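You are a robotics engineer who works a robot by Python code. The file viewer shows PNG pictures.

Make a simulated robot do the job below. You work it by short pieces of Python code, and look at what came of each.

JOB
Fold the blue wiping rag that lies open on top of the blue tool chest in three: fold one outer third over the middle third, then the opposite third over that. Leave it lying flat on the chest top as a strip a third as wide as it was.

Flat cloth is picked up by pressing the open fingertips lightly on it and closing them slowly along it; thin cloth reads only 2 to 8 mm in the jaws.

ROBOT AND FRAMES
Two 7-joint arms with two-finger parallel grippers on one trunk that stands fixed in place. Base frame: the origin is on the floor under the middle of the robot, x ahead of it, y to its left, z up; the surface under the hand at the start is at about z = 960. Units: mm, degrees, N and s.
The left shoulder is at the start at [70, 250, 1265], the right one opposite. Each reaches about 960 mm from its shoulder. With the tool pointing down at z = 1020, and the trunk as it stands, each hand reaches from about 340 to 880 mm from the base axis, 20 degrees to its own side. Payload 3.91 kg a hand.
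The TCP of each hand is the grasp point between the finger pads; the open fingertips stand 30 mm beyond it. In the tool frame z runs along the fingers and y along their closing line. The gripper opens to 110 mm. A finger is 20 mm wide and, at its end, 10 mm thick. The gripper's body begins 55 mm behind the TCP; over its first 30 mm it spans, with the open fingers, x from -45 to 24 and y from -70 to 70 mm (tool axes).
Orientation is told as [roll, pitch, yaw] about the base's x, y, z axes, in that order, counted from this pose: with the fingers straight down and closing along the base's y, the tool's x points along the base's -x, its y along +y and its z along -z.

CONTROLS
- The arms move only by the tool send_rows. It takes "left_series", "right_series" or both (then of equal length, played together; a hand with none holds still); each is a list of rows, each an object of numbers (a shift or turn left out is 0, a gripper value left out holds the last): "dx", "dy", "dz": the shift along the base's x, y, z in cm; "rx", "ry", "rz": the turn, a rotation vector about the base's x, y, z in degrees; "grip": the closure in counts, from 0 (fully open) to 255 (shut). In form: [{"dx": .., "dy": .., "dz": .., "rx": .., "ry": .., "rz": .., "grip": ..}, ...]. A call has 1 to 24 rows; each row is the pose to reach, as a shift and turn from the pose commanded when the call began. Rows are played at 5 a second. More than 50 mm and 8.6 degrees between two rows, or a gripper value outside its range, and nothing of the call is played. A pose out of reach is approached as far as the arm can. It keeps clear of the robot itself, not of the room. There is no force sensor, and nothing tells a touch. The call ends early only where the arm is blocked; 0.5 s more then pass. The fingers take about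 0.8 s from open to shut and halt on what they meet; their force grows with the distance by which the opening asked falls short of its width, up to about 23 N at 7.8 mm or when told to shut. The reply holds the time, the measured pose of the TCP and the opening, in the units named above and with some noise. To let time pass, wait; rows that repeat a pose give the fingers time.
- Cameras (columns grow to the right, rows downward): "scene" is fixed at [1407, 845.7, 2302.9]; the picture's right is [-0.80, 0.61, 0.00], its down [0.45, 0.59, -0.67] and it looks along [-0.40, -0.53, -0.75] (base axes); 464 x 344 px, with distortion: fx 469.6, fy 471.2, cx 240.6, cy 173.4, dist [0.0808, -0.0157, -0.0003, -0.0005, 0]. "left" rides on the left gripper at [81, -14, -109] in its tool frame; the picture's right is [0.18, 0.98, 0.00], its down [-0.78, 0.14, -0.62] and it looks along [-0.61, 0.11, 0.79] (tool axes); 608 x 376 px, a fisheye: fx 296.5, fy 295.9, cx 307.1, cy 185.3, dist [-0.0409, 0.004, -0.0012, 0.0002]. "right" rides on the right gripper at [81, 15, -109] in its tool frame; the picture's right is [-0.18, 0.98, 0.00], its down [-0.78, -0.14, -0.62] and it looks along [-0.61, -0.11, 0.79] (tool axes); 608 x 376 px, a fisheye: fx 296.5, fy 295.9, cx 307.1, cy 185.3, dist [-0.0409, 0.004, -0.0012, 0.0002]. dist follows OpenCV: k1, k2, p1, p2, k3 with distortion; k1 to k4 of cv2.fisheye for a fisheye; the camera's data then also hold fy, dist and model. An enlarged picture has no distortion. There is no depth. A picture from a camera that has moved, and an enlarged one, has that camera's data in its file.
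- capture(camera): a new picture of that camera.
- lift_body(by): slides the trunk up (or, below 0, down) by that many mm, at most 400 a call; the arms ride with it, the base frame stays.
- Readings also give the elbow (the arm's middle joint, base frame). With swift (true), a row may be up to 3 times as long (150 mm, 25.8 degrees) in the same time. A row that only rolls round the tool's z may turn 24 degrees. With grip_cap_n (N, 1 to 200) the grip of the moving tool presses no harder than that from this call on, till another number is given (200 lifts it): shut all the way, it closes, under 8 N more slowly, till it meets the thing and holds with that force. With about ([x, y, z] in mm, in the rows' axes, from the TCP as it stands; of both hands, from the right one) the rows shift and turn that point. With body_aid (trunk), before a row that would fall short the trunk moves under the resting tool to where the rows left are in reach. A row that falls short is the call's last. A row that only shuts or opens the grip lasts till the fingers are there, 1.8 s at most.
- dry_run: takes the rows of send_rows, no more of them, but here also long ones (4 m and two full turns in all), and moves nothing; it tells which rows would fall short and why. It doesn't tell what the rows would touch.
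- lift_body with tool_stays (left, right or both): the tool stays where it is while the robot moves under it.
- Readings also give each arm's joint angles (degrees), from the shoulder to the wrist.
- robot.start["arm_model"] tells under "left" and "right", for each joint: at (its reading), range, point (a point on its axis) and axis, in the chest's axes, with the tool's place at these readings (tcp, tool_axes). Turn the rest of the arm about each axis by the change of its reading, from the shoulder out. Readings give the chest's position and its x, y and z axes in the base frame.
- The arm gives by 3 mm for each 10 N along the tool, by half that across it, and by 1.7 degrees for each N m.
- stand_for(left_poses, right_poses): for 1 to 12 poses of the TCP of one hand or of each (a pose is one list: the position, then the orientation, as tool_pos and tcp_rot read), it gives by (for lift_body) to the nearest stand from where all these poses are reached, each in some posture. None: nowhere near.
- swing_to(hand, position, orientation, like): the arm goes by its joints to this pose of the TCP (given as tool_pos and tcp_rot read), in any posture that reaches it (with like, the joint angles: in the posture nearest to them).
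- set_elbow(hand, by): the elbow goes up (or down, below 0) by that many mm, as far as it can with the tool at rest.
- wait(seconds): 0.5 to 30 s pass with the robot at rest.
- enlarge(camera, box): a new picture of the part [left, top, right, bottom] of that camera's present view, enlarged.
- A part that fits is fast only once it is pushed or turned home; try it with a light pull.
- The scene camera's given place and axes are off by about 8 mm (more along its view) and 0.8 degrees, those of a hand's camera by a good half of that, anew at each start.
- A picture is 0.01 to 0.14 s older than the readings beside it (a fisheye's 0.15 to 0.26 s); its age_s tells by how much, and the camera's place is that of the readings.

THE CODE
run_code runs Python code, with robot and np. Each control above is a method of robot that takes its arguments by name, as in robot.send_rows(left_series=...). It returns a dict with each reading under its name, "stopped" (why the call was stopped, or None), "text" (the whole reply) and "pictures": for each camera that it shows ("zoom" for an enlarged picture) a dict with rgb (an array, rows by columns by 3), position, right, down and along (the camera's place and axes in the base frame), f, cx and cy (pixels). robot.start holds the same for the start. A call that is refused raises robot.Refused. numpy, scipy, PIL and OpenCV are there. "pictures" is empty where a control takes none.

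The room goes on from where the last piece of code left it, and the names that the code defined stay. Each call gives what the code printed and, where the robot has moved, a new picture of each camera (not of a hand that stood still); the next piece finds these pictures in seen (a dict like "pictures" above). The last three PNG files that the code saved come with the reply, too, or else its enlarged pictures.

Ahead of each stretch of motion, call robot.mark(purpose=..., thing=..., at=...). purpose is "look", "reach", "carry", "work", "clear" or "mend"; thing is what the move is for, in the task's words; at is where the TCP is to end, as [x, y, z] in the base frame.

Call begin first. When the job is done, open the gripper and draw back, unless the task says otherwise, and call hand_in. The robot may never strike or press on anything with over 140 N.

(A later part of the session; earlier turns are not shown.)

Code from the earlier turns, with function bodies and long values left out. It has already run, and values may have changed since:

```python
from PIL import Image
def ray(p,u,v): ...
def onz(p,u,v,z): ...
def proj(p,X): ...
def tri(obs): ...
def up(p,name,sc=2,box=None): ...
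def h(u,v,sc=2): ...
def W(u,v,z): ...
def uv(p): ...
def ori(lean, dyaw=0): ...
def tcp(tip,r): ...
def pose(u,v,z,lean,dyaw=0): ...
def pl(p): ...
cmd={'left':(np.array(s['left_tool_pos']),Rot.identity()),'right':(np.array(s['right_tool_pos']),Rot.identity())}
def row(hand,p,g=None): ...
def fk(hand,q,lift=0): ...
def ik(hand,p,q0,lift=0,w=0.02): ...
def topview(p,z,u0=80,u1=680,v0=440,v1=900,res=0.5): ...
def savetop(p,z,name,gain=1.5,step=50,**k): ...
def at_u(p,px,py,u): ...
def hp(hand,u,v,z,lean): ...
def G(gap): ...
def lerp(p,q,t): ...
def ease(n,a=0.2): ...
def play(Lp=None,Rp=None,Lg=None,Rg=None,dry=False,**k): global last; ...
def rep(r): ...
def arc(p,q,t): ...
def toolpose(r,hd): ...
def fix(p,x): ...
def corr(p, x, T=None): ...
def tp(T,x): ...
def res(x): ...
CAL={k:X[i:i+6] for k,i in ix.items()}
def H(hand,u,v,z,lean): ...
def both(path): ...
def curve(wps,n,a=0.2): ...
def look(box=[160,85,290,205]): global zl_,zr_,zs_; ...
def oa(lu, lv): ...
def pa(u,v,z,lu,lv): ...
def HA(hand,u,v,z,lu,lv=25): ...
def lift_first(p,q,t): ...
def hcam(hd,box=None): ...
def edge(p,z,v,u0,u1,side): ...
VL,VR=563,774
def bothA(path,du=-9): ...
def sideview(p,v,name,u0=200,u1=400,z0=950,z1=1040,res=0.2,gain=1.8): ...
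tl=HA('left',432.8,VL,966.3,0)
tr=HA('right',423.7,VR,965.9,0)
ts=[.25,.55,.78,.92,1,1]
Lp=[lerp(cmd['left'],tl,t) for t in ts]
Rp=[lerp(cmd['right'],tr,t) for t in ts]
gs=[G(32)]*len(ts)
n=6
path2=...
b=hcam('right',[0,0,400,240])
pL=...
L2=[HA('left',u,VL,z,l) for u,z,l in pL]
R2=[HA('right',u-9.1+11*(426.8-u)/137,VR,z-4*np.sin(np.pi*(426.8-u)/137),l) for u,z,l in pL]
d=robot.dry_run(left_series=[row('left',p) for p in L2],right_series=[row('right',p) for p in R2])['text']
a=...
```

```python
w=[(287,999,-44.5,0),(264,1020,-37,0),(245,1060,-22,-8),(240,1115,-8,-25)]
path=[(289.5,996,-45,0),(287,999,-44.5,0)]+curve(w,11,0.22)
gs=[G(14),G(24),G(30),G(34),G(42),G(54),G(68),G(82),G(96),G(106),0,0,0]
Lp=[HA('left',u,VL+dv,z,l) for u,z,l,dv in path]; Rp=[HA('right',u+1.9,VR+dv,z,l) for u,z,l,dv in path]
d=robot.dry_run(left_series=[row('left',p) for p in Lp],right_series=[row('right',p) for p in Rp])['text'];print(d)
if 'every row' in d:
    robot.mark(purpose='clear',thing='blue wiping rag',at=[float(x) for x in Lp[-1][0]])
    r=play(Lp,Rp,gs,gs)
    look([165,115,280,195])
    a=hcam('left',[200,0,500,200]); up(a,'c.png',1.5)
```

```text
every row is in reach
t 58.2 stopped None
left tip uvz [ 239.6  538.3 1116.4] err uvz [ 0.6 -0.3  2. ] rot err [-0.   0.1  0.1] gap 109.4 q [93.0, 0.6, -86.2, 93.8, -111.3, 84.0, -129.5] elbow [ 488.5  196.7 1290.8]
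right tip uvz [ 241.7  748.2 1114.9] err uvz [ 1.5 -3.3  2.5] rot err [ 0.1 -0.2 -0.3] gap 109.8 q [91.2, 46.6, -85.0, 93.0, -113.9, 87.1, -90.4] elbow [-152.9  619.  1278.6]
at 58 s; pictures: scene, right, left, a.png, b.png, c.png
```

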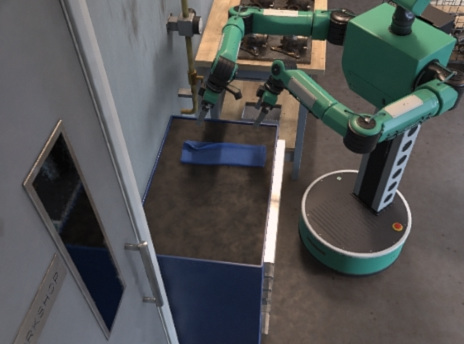

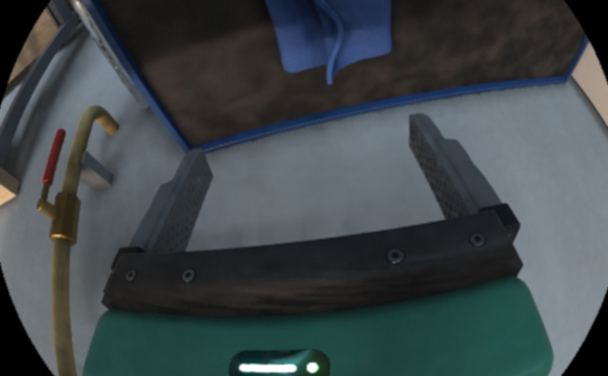

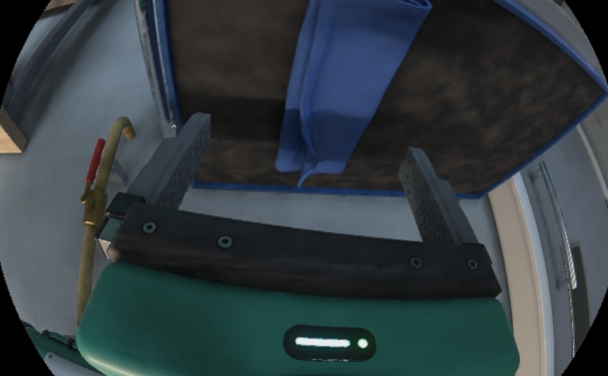

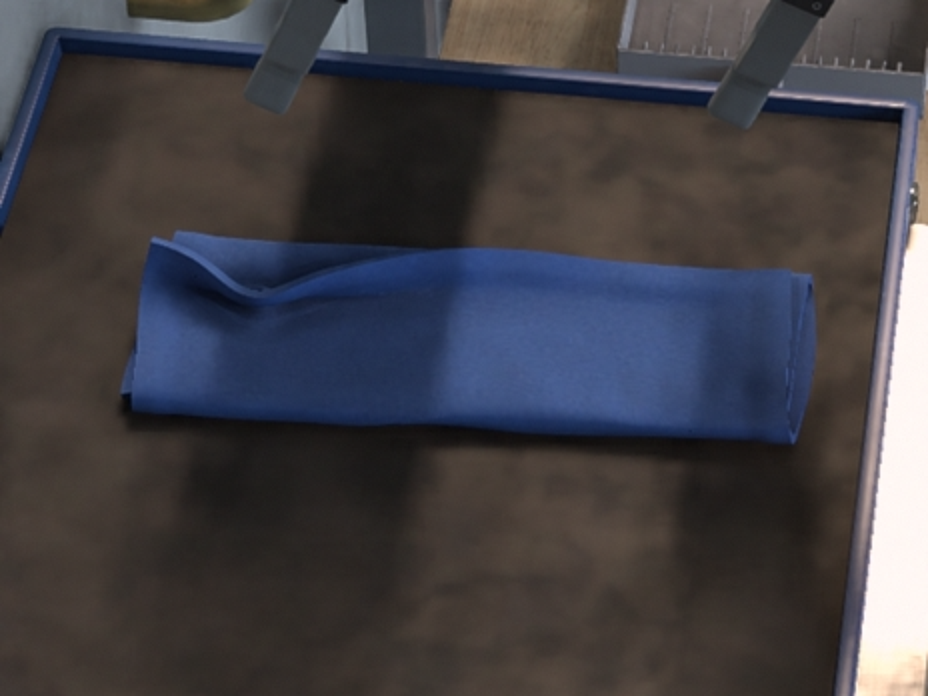

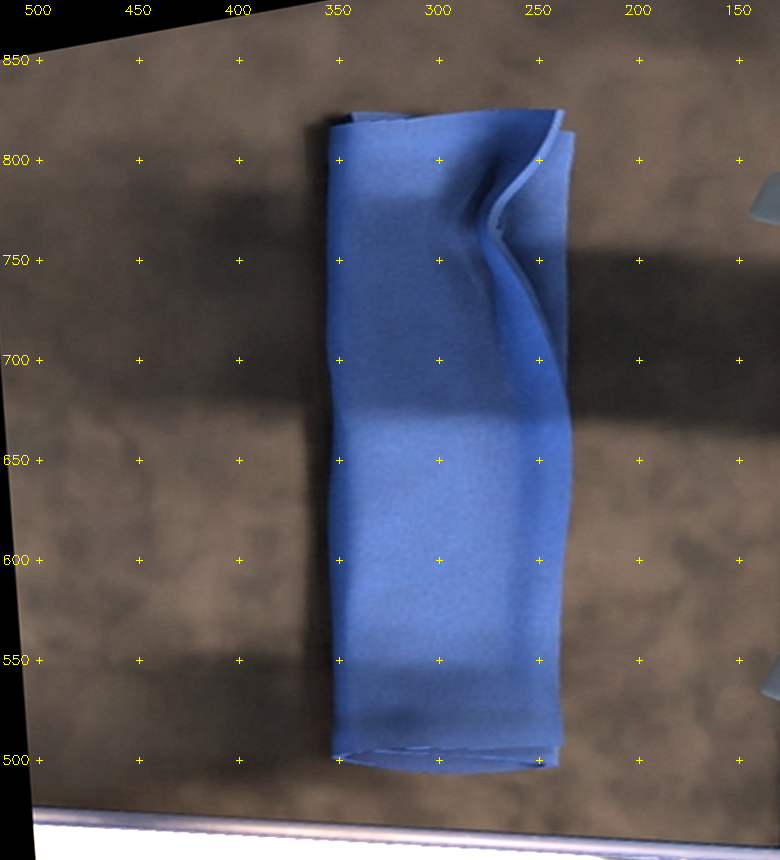

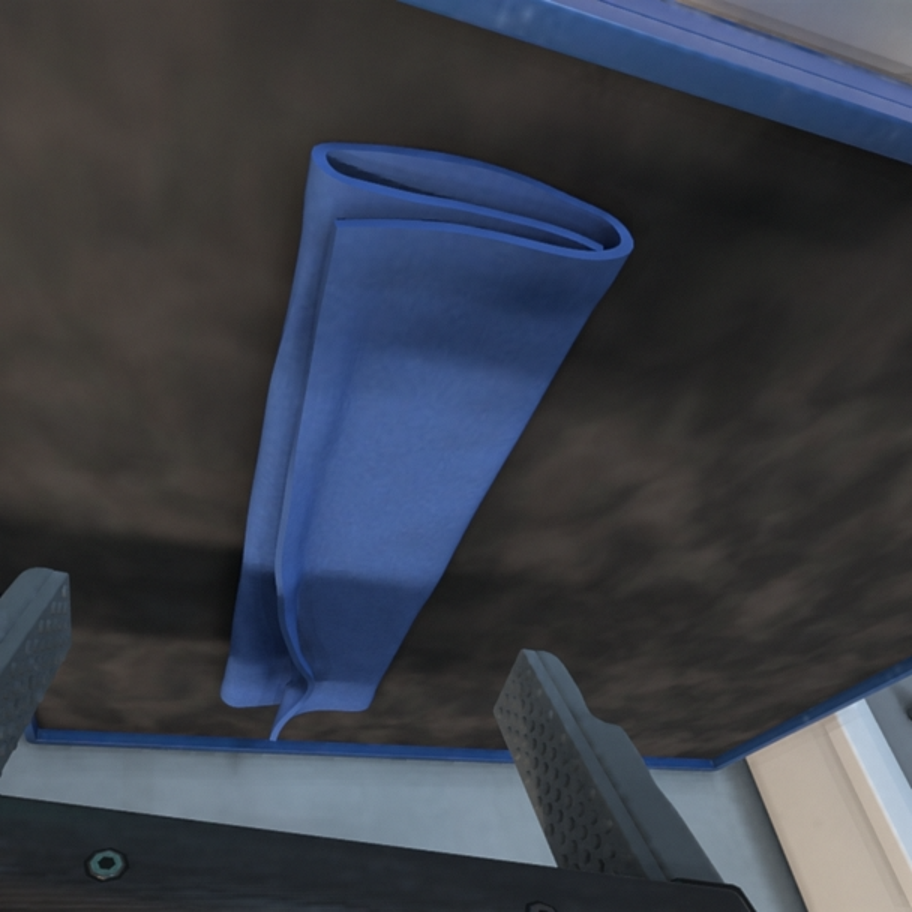

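```python
b=hcam('right',[255,0,405,100]); 
def bright(p,name,sc=1.6,g=2.0):
    im=np.clip(p['rgb'].astype(float)*g,0,255).astype(np.uint8); Image.fromarray(im).resize((int(im.shape[1]*sc),int(im.shape[0]*sc)),Image.BICUBIC).save(name)
bright(b,'a.png')
a=hcam('left',[270,120,350,200]); bright(a,'b.png')
c=corr(robot.enlarge(camera='scene',box=[175,130,235,175])['pictures']['zoom'],CAL['scene']); bright(c,'c.png',2,1.7)
```

```text
at 58 s; pictures: a.png, b.png, c.png
```

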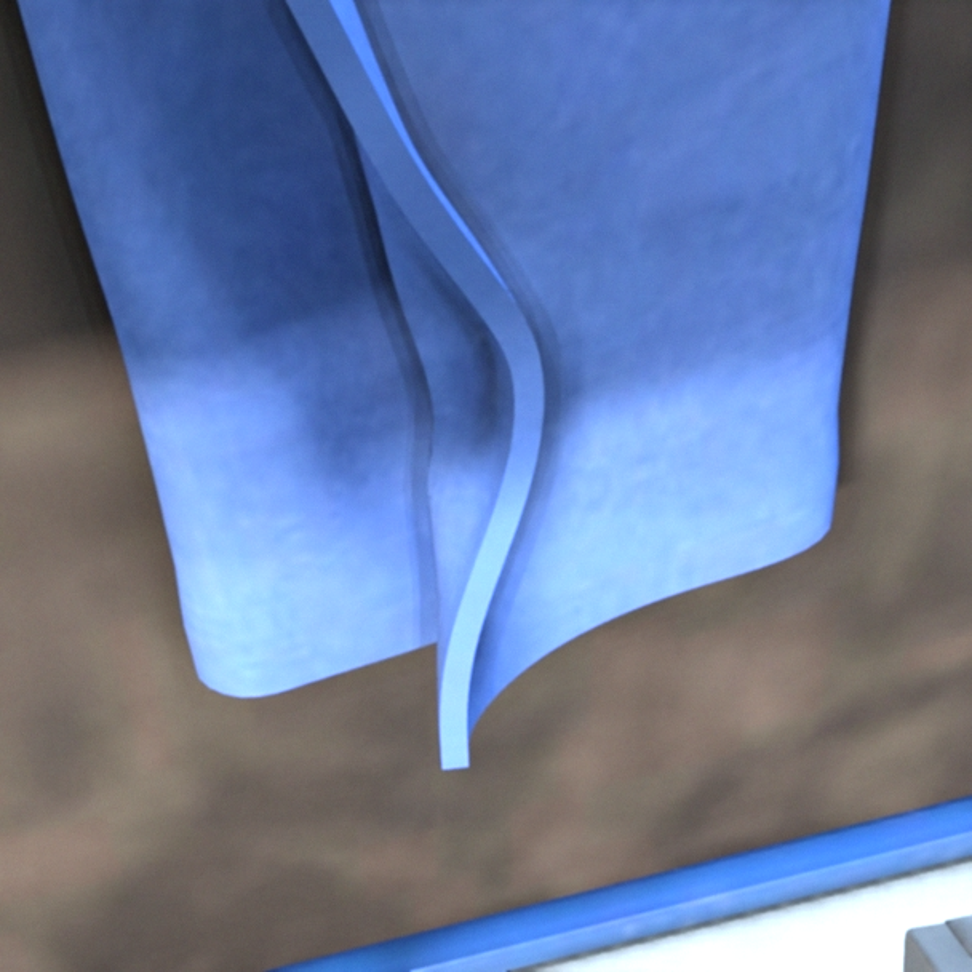

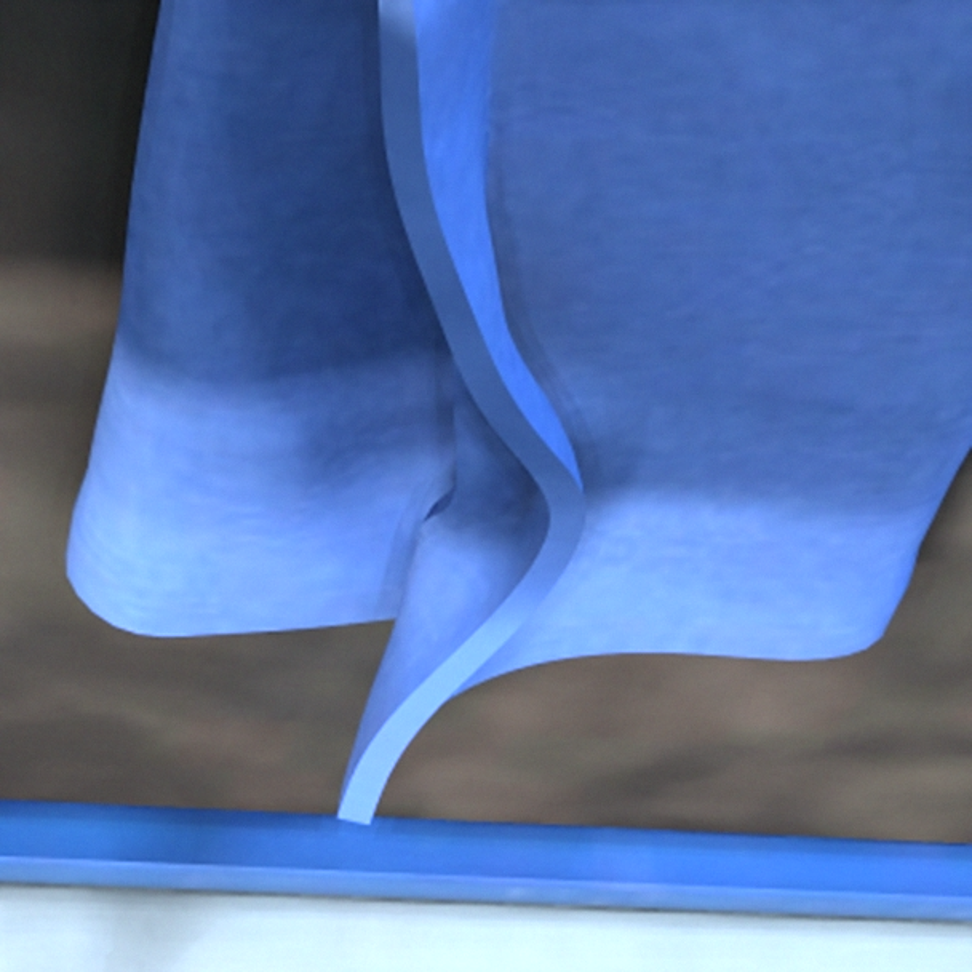

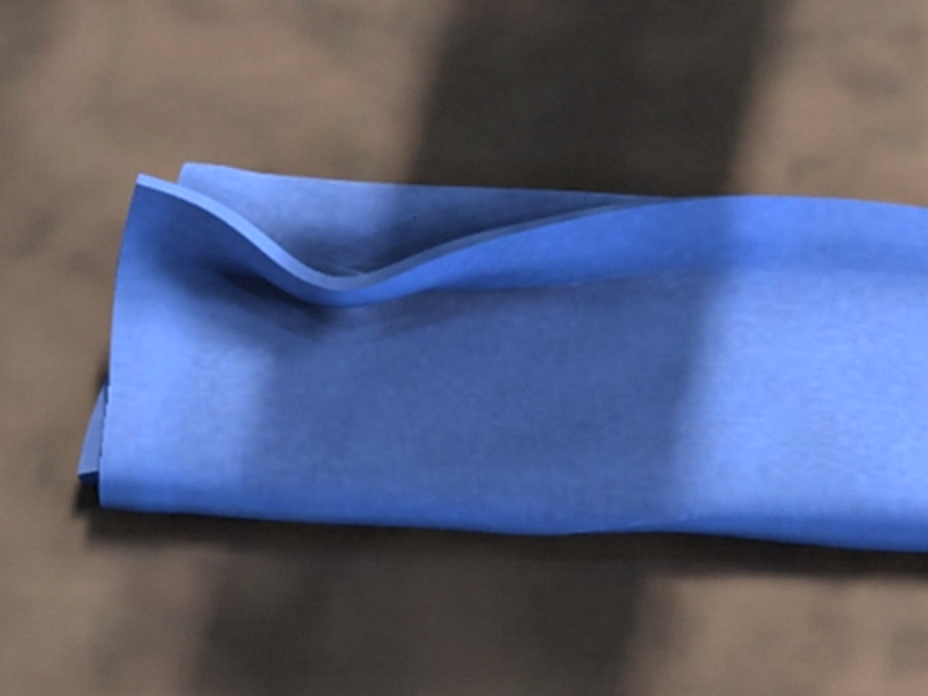

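```python
for n,o in {'kink edge':[(b,*h(528,390,1.6)),(a,*h(565,505,1.6)),(c,*h(335,283))],
 'corner':[(b,*h(455,768,1.6)),(a,*h(355,822,1.6)),(c,*h(139,178))],
 'dimple':[(b,*h(432,430,1.6)),(a,*h(437,508,1.6)),(c,*h(352,271))]}.items():
    X_,e=tri(o); print(n,uv(X_),e)
al=hcam('left',[260,0,440,60]); sideview(al,500,'a.png')
```

```text
kink edge [294.6 764.5 989.1] [2.0, 1.8, 0.8]
corner [ 275.7  815.4 1005.2] [0.7, 0.8, 0.3]
dimple [281.5 765.6 986.2] [3.7, 2.8, 5.3]
at 58 s; pictures: a.png
```

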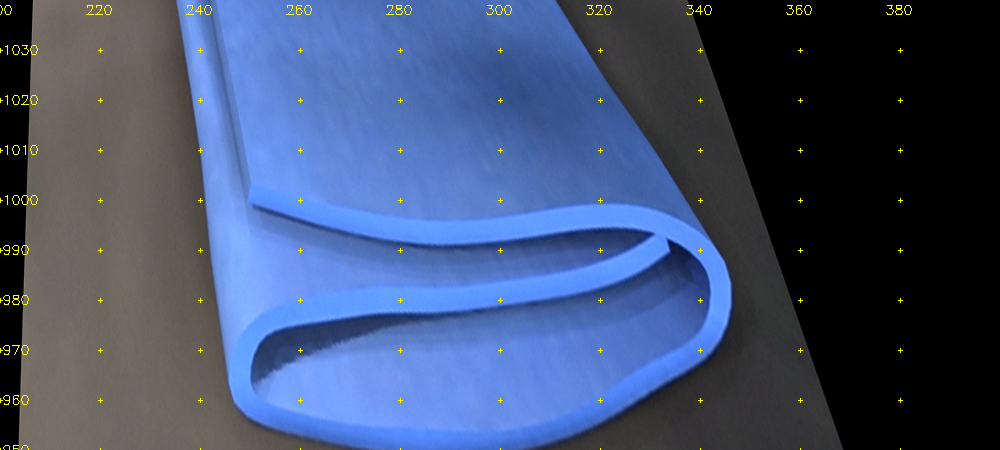

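```python
def HR(u,v,z,lu,lv): return HA('right',u,v,z,lu,lv)
w=[(241.9,1115,-8,749,25),(285,1075,-3,758,14),(312,1020,1,765,4),(316,976,2,766,2)]
path=curve(w,14,0.25)
Rp=[HR(u,v,z,lu,lv) for u,z,lu,v,lv in path]
gs=[G(max(3,110-107*(i+1)/8)) for i in range(len(Rp))]
d=robot.dry_run(right_series=[row('right',p) for p in Rp])['text'];print(d)
if 'every row' in d:
    robot.mark(purpose='mend',thing='blue wiping rag, upturned hem',at=[float(x) for x in Rp[-1][0]])
    r=play(None,Rp,None,gs)
    b=hcam('right',[210,50,410,210]); bright(b,'a.png',1.5,1.7)
    a=hcam('left',[260,100,380,210]); bright(a,'b.png',1.5,1.7)
```

```text
every row is in reach
t 61.5 stopped None
left tip uvz [ 239.5  538.3 1116.5] err uvz [ 0.6 -0.4  2.1] rot err [-0.   0.1  0.1] gap 109.4 q [93.0, 0.5, -86.2, 93.8, -111.3, 84.1, -129.4] elbow [ 488.5  196.7 1290.8]
right tip uvz [314.8 765.8 974. ] err uvz [ 0.4 -2.6  0.6] rot err [ 0.2 -0.2 -0.2] gap 3.0 q [82.2, 25.9, -85.1, 52.3, -99.3, 87.6, -111.9] elbow [ -15.7  594.1 1219. ]
at 62 s; pictures: scene, right, a.png, b.png
```

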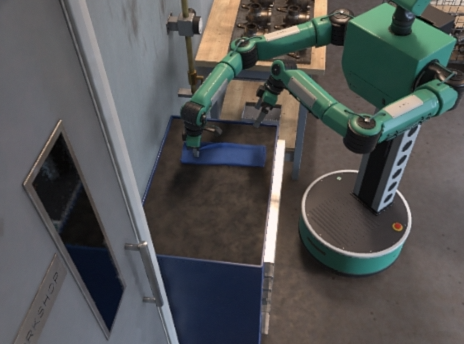

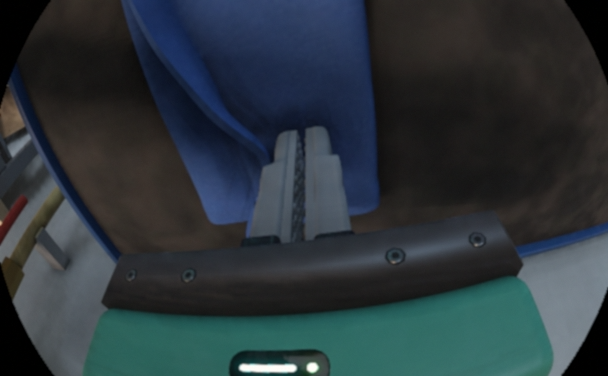

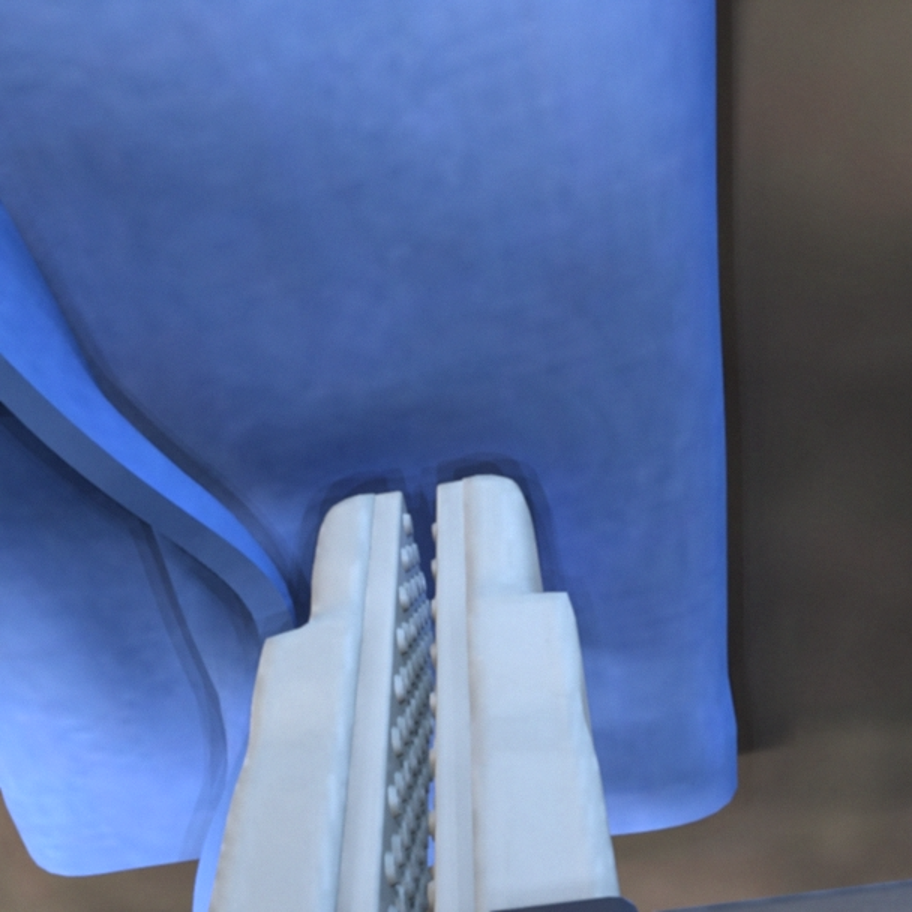

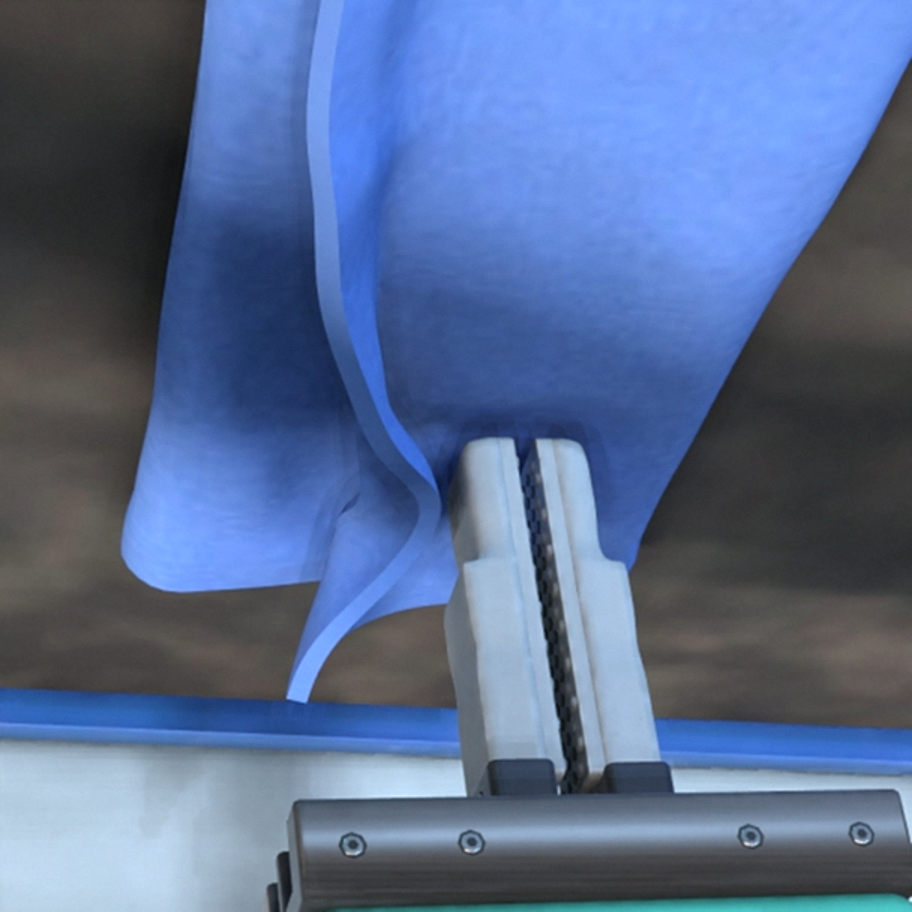

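```python
gaps=[3]+[3+55*(i+1)/9 for i in range(9)]
Rp=[HR(316-(g-3)/2,766,972.6+(g/2+5)*np.sin(np.radians(3.5)),3.5,2) for g in gaps]
robot.mark(purpose='mend',thing='blue wiping rag, upturned hem',at=[float(x) for x in Rp[-1][0]])
r=play(None,Rp,None,[G(g) for g in gaps])
b=hcam('right',[190,50,410,210]); bright(b,'a.png',1.5,1.7)
a=hcam('left',[260,100,380,210]); bright(a,'b.png',1.5,1.7)
c=corr(robot.enlarge(camera='scene',box=[175,130,235,175])['pictures']['zoom'],CAL['scene']); bright(c,'c.png',2,1.7)
```

```text
t 63.9 stopped None
left tip uvz [ 239.5  538.4 1116.4] err uvz [ 0.6 -0.3  2. ] rot err [-0.   0.1  0.1] gap 109.4 q [93.0, 0.5, -86.2, 93.8, -111.3, 84.1, -129.4] elbow [ 488.5  196.7 1290.8]
right tip uvz [287.8 765.8 974.7] err uvz [ 1.  -2.5  2.6] rot err [ 0.2  0.1 -0. ] gap 58.1 q [82.1, 29.5, -85.5, 56.9, -99.2, 89.1, -111.0] elbow [ -39.6  605.1 1221.9]
at 64 s; pictures: scene, right, a.png, b.png, c.png
```

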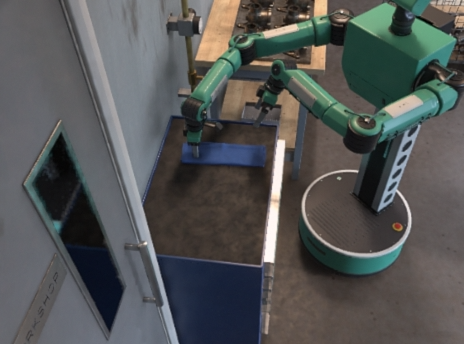

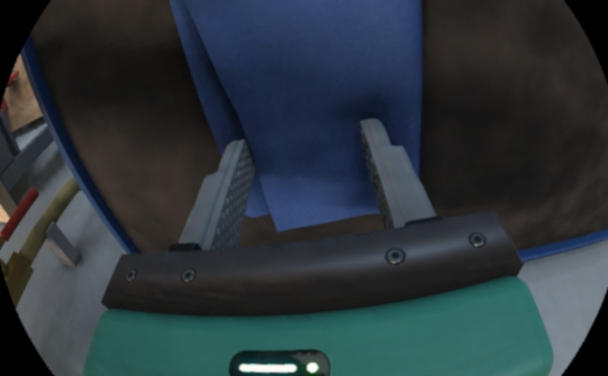

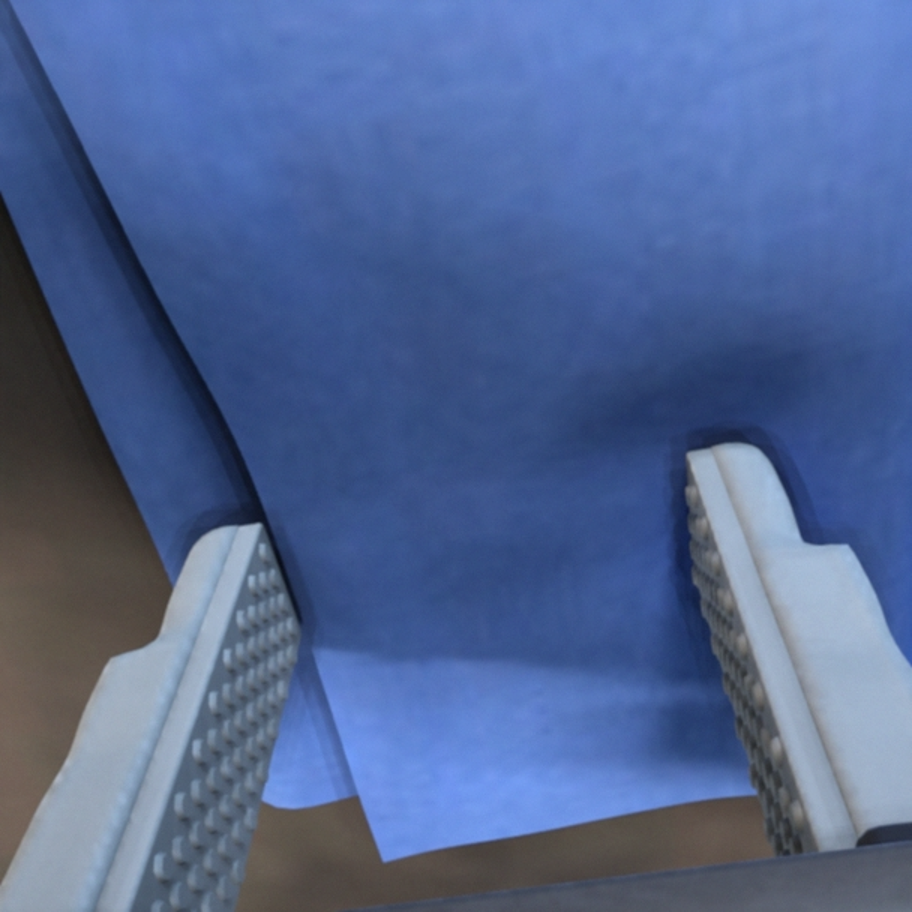

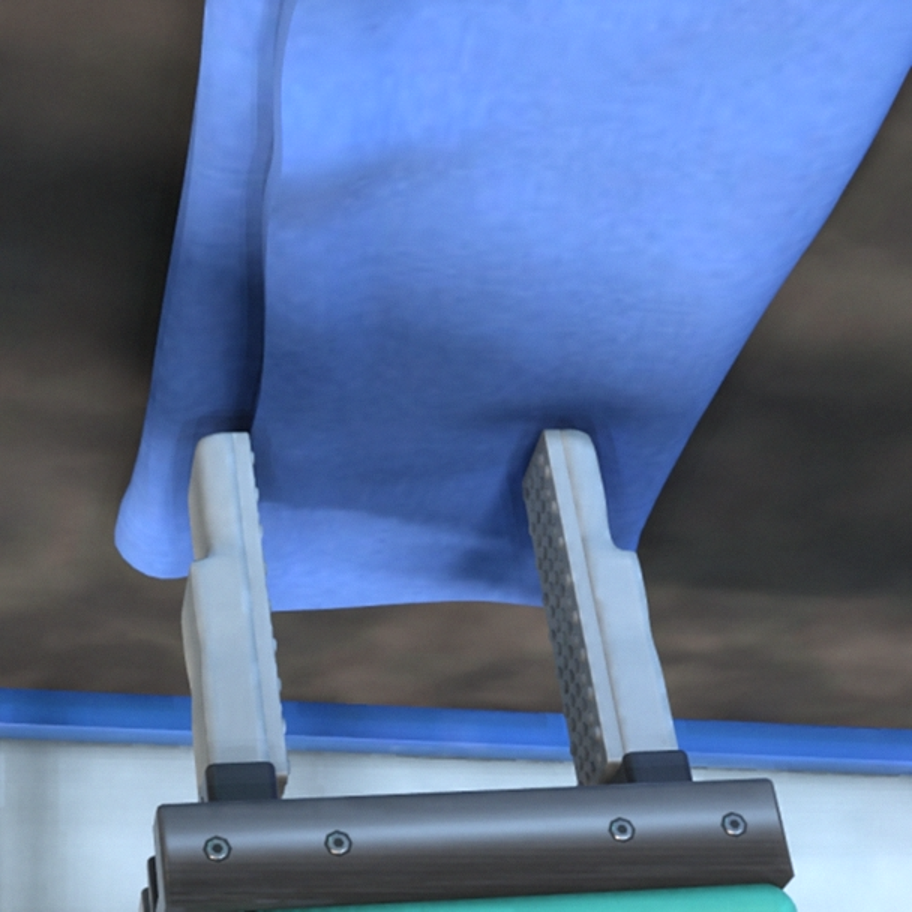

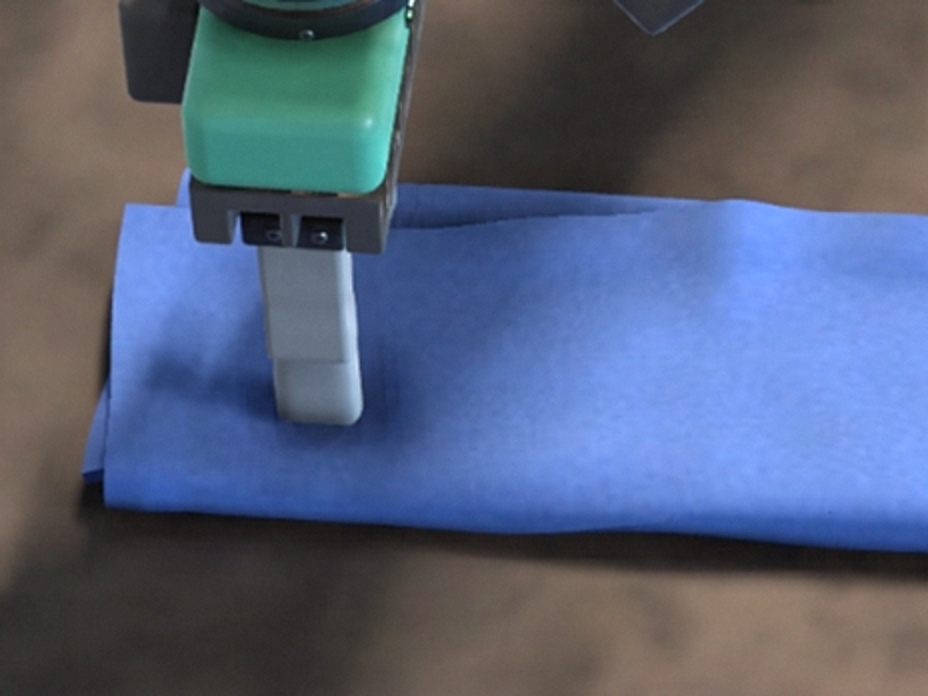

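```python
w=[(288.5,974.7,3.5,766,2),(286,1000,3,766,3),(272,1060,0,758,10),(255,1120,-4,745,18)]
path=curve(w,10,0.3)
Rp=[HR(u,v,z,lu,lv) for u,z,lu,v,lv in path]
gs=[G(g) for g in (61,63,66,74,84,94,104,110,110,110)]
robot.mark(purpose='clear',thing='blue wiping rag',at=[float(x) for x in Rp[-1][0]])
r=play(None,Rp,None,gs)
look([165,115,280,195])
a=hcam('left',[200,0,500,200]); bright(a,'c.png',1.5,1.5)
```

```text
t 66.2 stopped None
left tip uvz [ 239.7  538.4 1116.4] err uvz [ 0.7 -0.3  2. ] rot err [-0.   0.1  0.1] gap 109.4 q [93.0, 0.6, -86.2, 93.7, -111.3, 84.0, -129.4] elbow [ 488.5  196.7 1290.8]
right tip uvz [ 253.2  745.2 1119.4] err uvz [ 0.1 -2.2  2. ] rot err [-0.1  0.2 -0.1] gap 110.1 q [92.2, 42.2, -83.9, 85.2, -106.9, 91.9, -96.1] elbow [-126.7  619.2 1279.7]
at 66 s; pictures: scene, right, a.png, b.png, c.png
```

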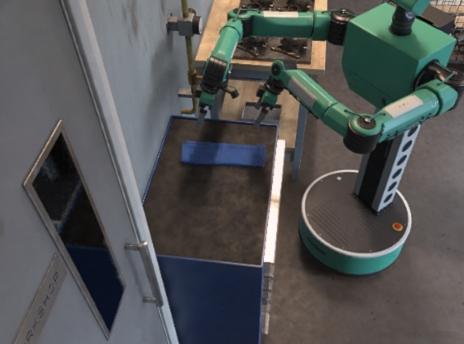

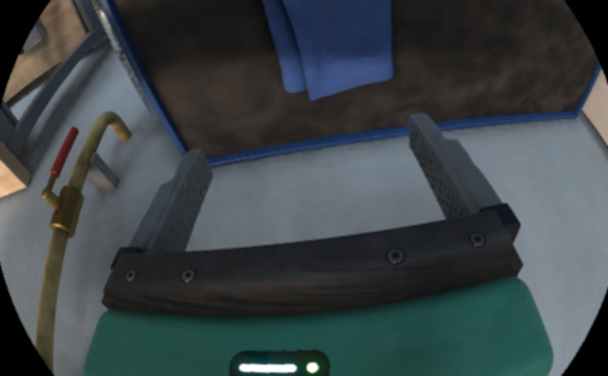

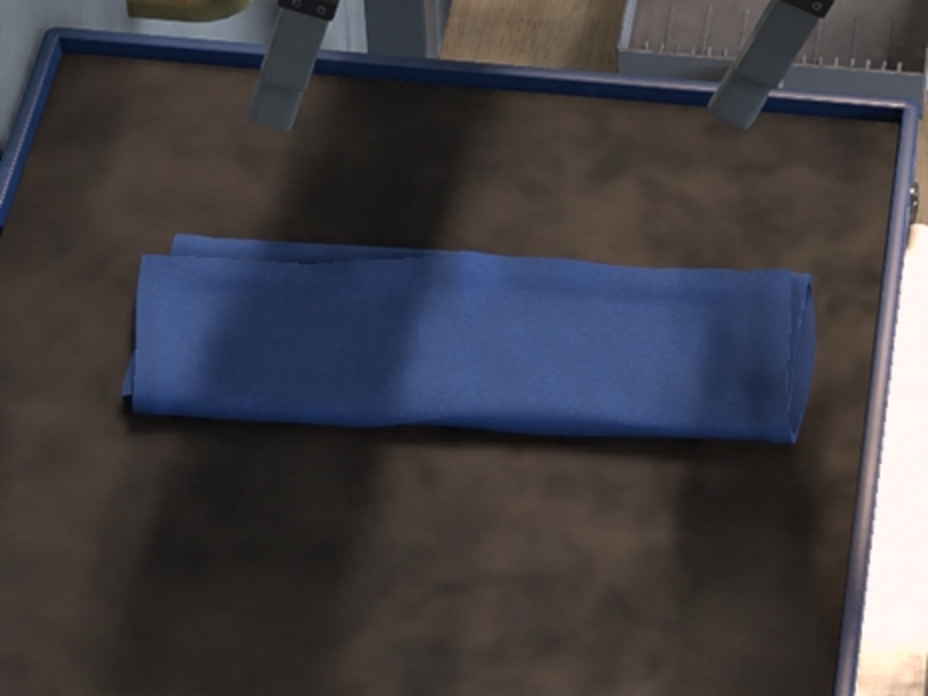

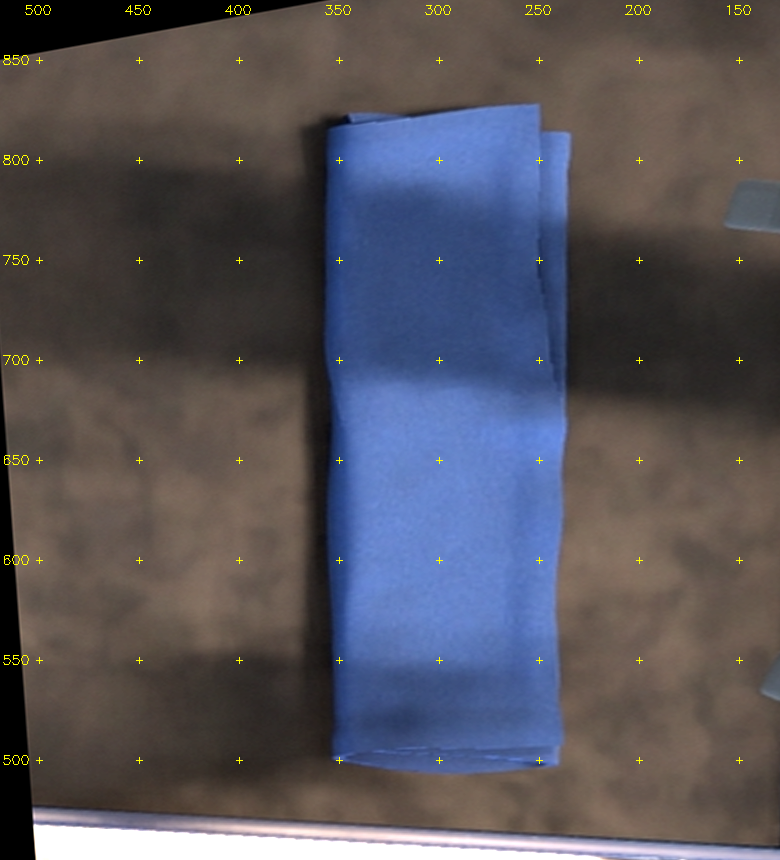

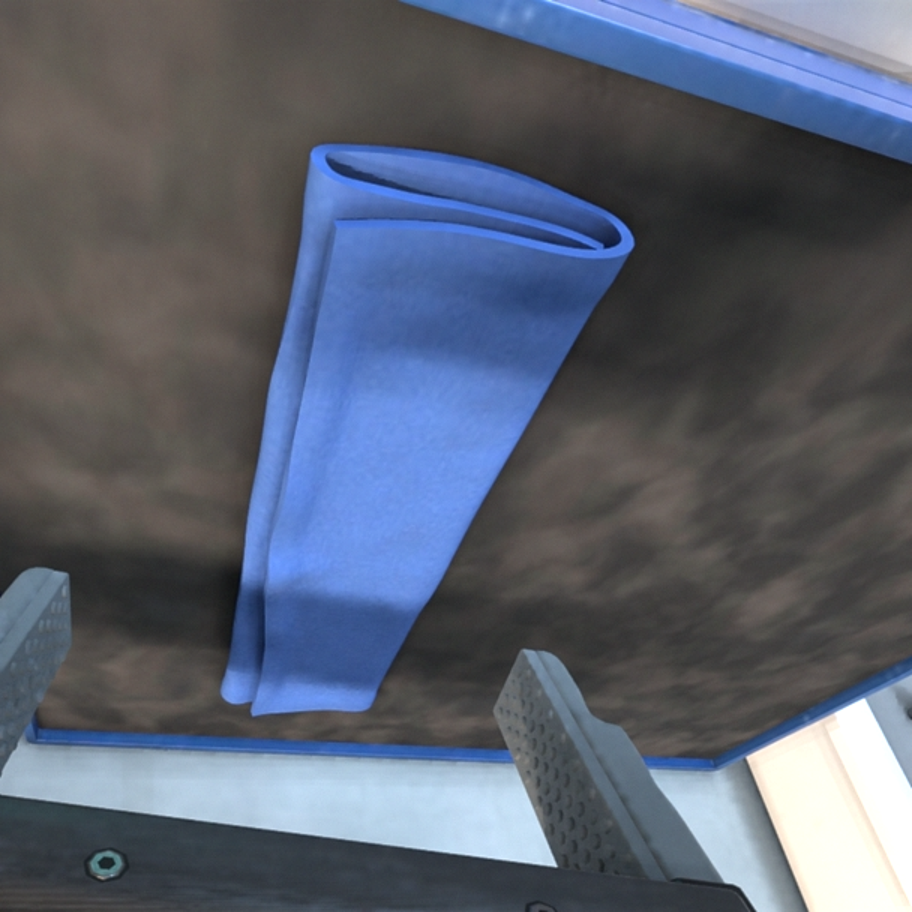

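```python
sc=corr(zs_,CAL['scene'])
for n,o in {'fold1 near end':[(a,*h(311,155,1.5)),(sc,*h(808,280))],'fold2 near end':[(a,*h(633,246,1.5)),(sc,*h(795,440))],
 'top flap near corner':[(a,*h(336,226,1.5)),(sc,*h(788,269))],'top flap far corner':[(a,*h(252,716,1.5)),(sc,*h(143,255))]}.items():
    X_,e=tri(o); print(n,uv(X_),e)
im,us,vs=topview(a,972,u0=200,u1=400,v0=490,v1=830,res=0.5)
m=(im[...,2].astype(float)-im[...,0])>18
for v in range(520,801,40):
    i=np.argmin(abs(vs-v)); print(v,us[m[i]].min(),us[m[i]].max(),us[m[i]].max()-us[m[i]].min())
```

```text
fold1 near end [245.1 498.8 968.2] [0.1, 0.1]
fold2 near end [354.2 503.1 972.6] [2.8, 2.8]
top flap near corner [253.5 508.6 983.6] [0.0, 0.0]
top flap far corner [261.9 824.9 980.2] [0.6, 0.6]
520 245.0 353.5 108.5
560 242.5 352.0 109.5
600 241.0 351.5 110.5
640 239.5 351.5 112.0
680 240.0 352.0 112.0
720 239.5 350.0 110.5
760 239.5 350.0 110.5
800 236.5 351.5 115.0
at 66 s; pictures: none, as the robot has not moved
```

Request:
hand_in()

```text
Handed in.
```

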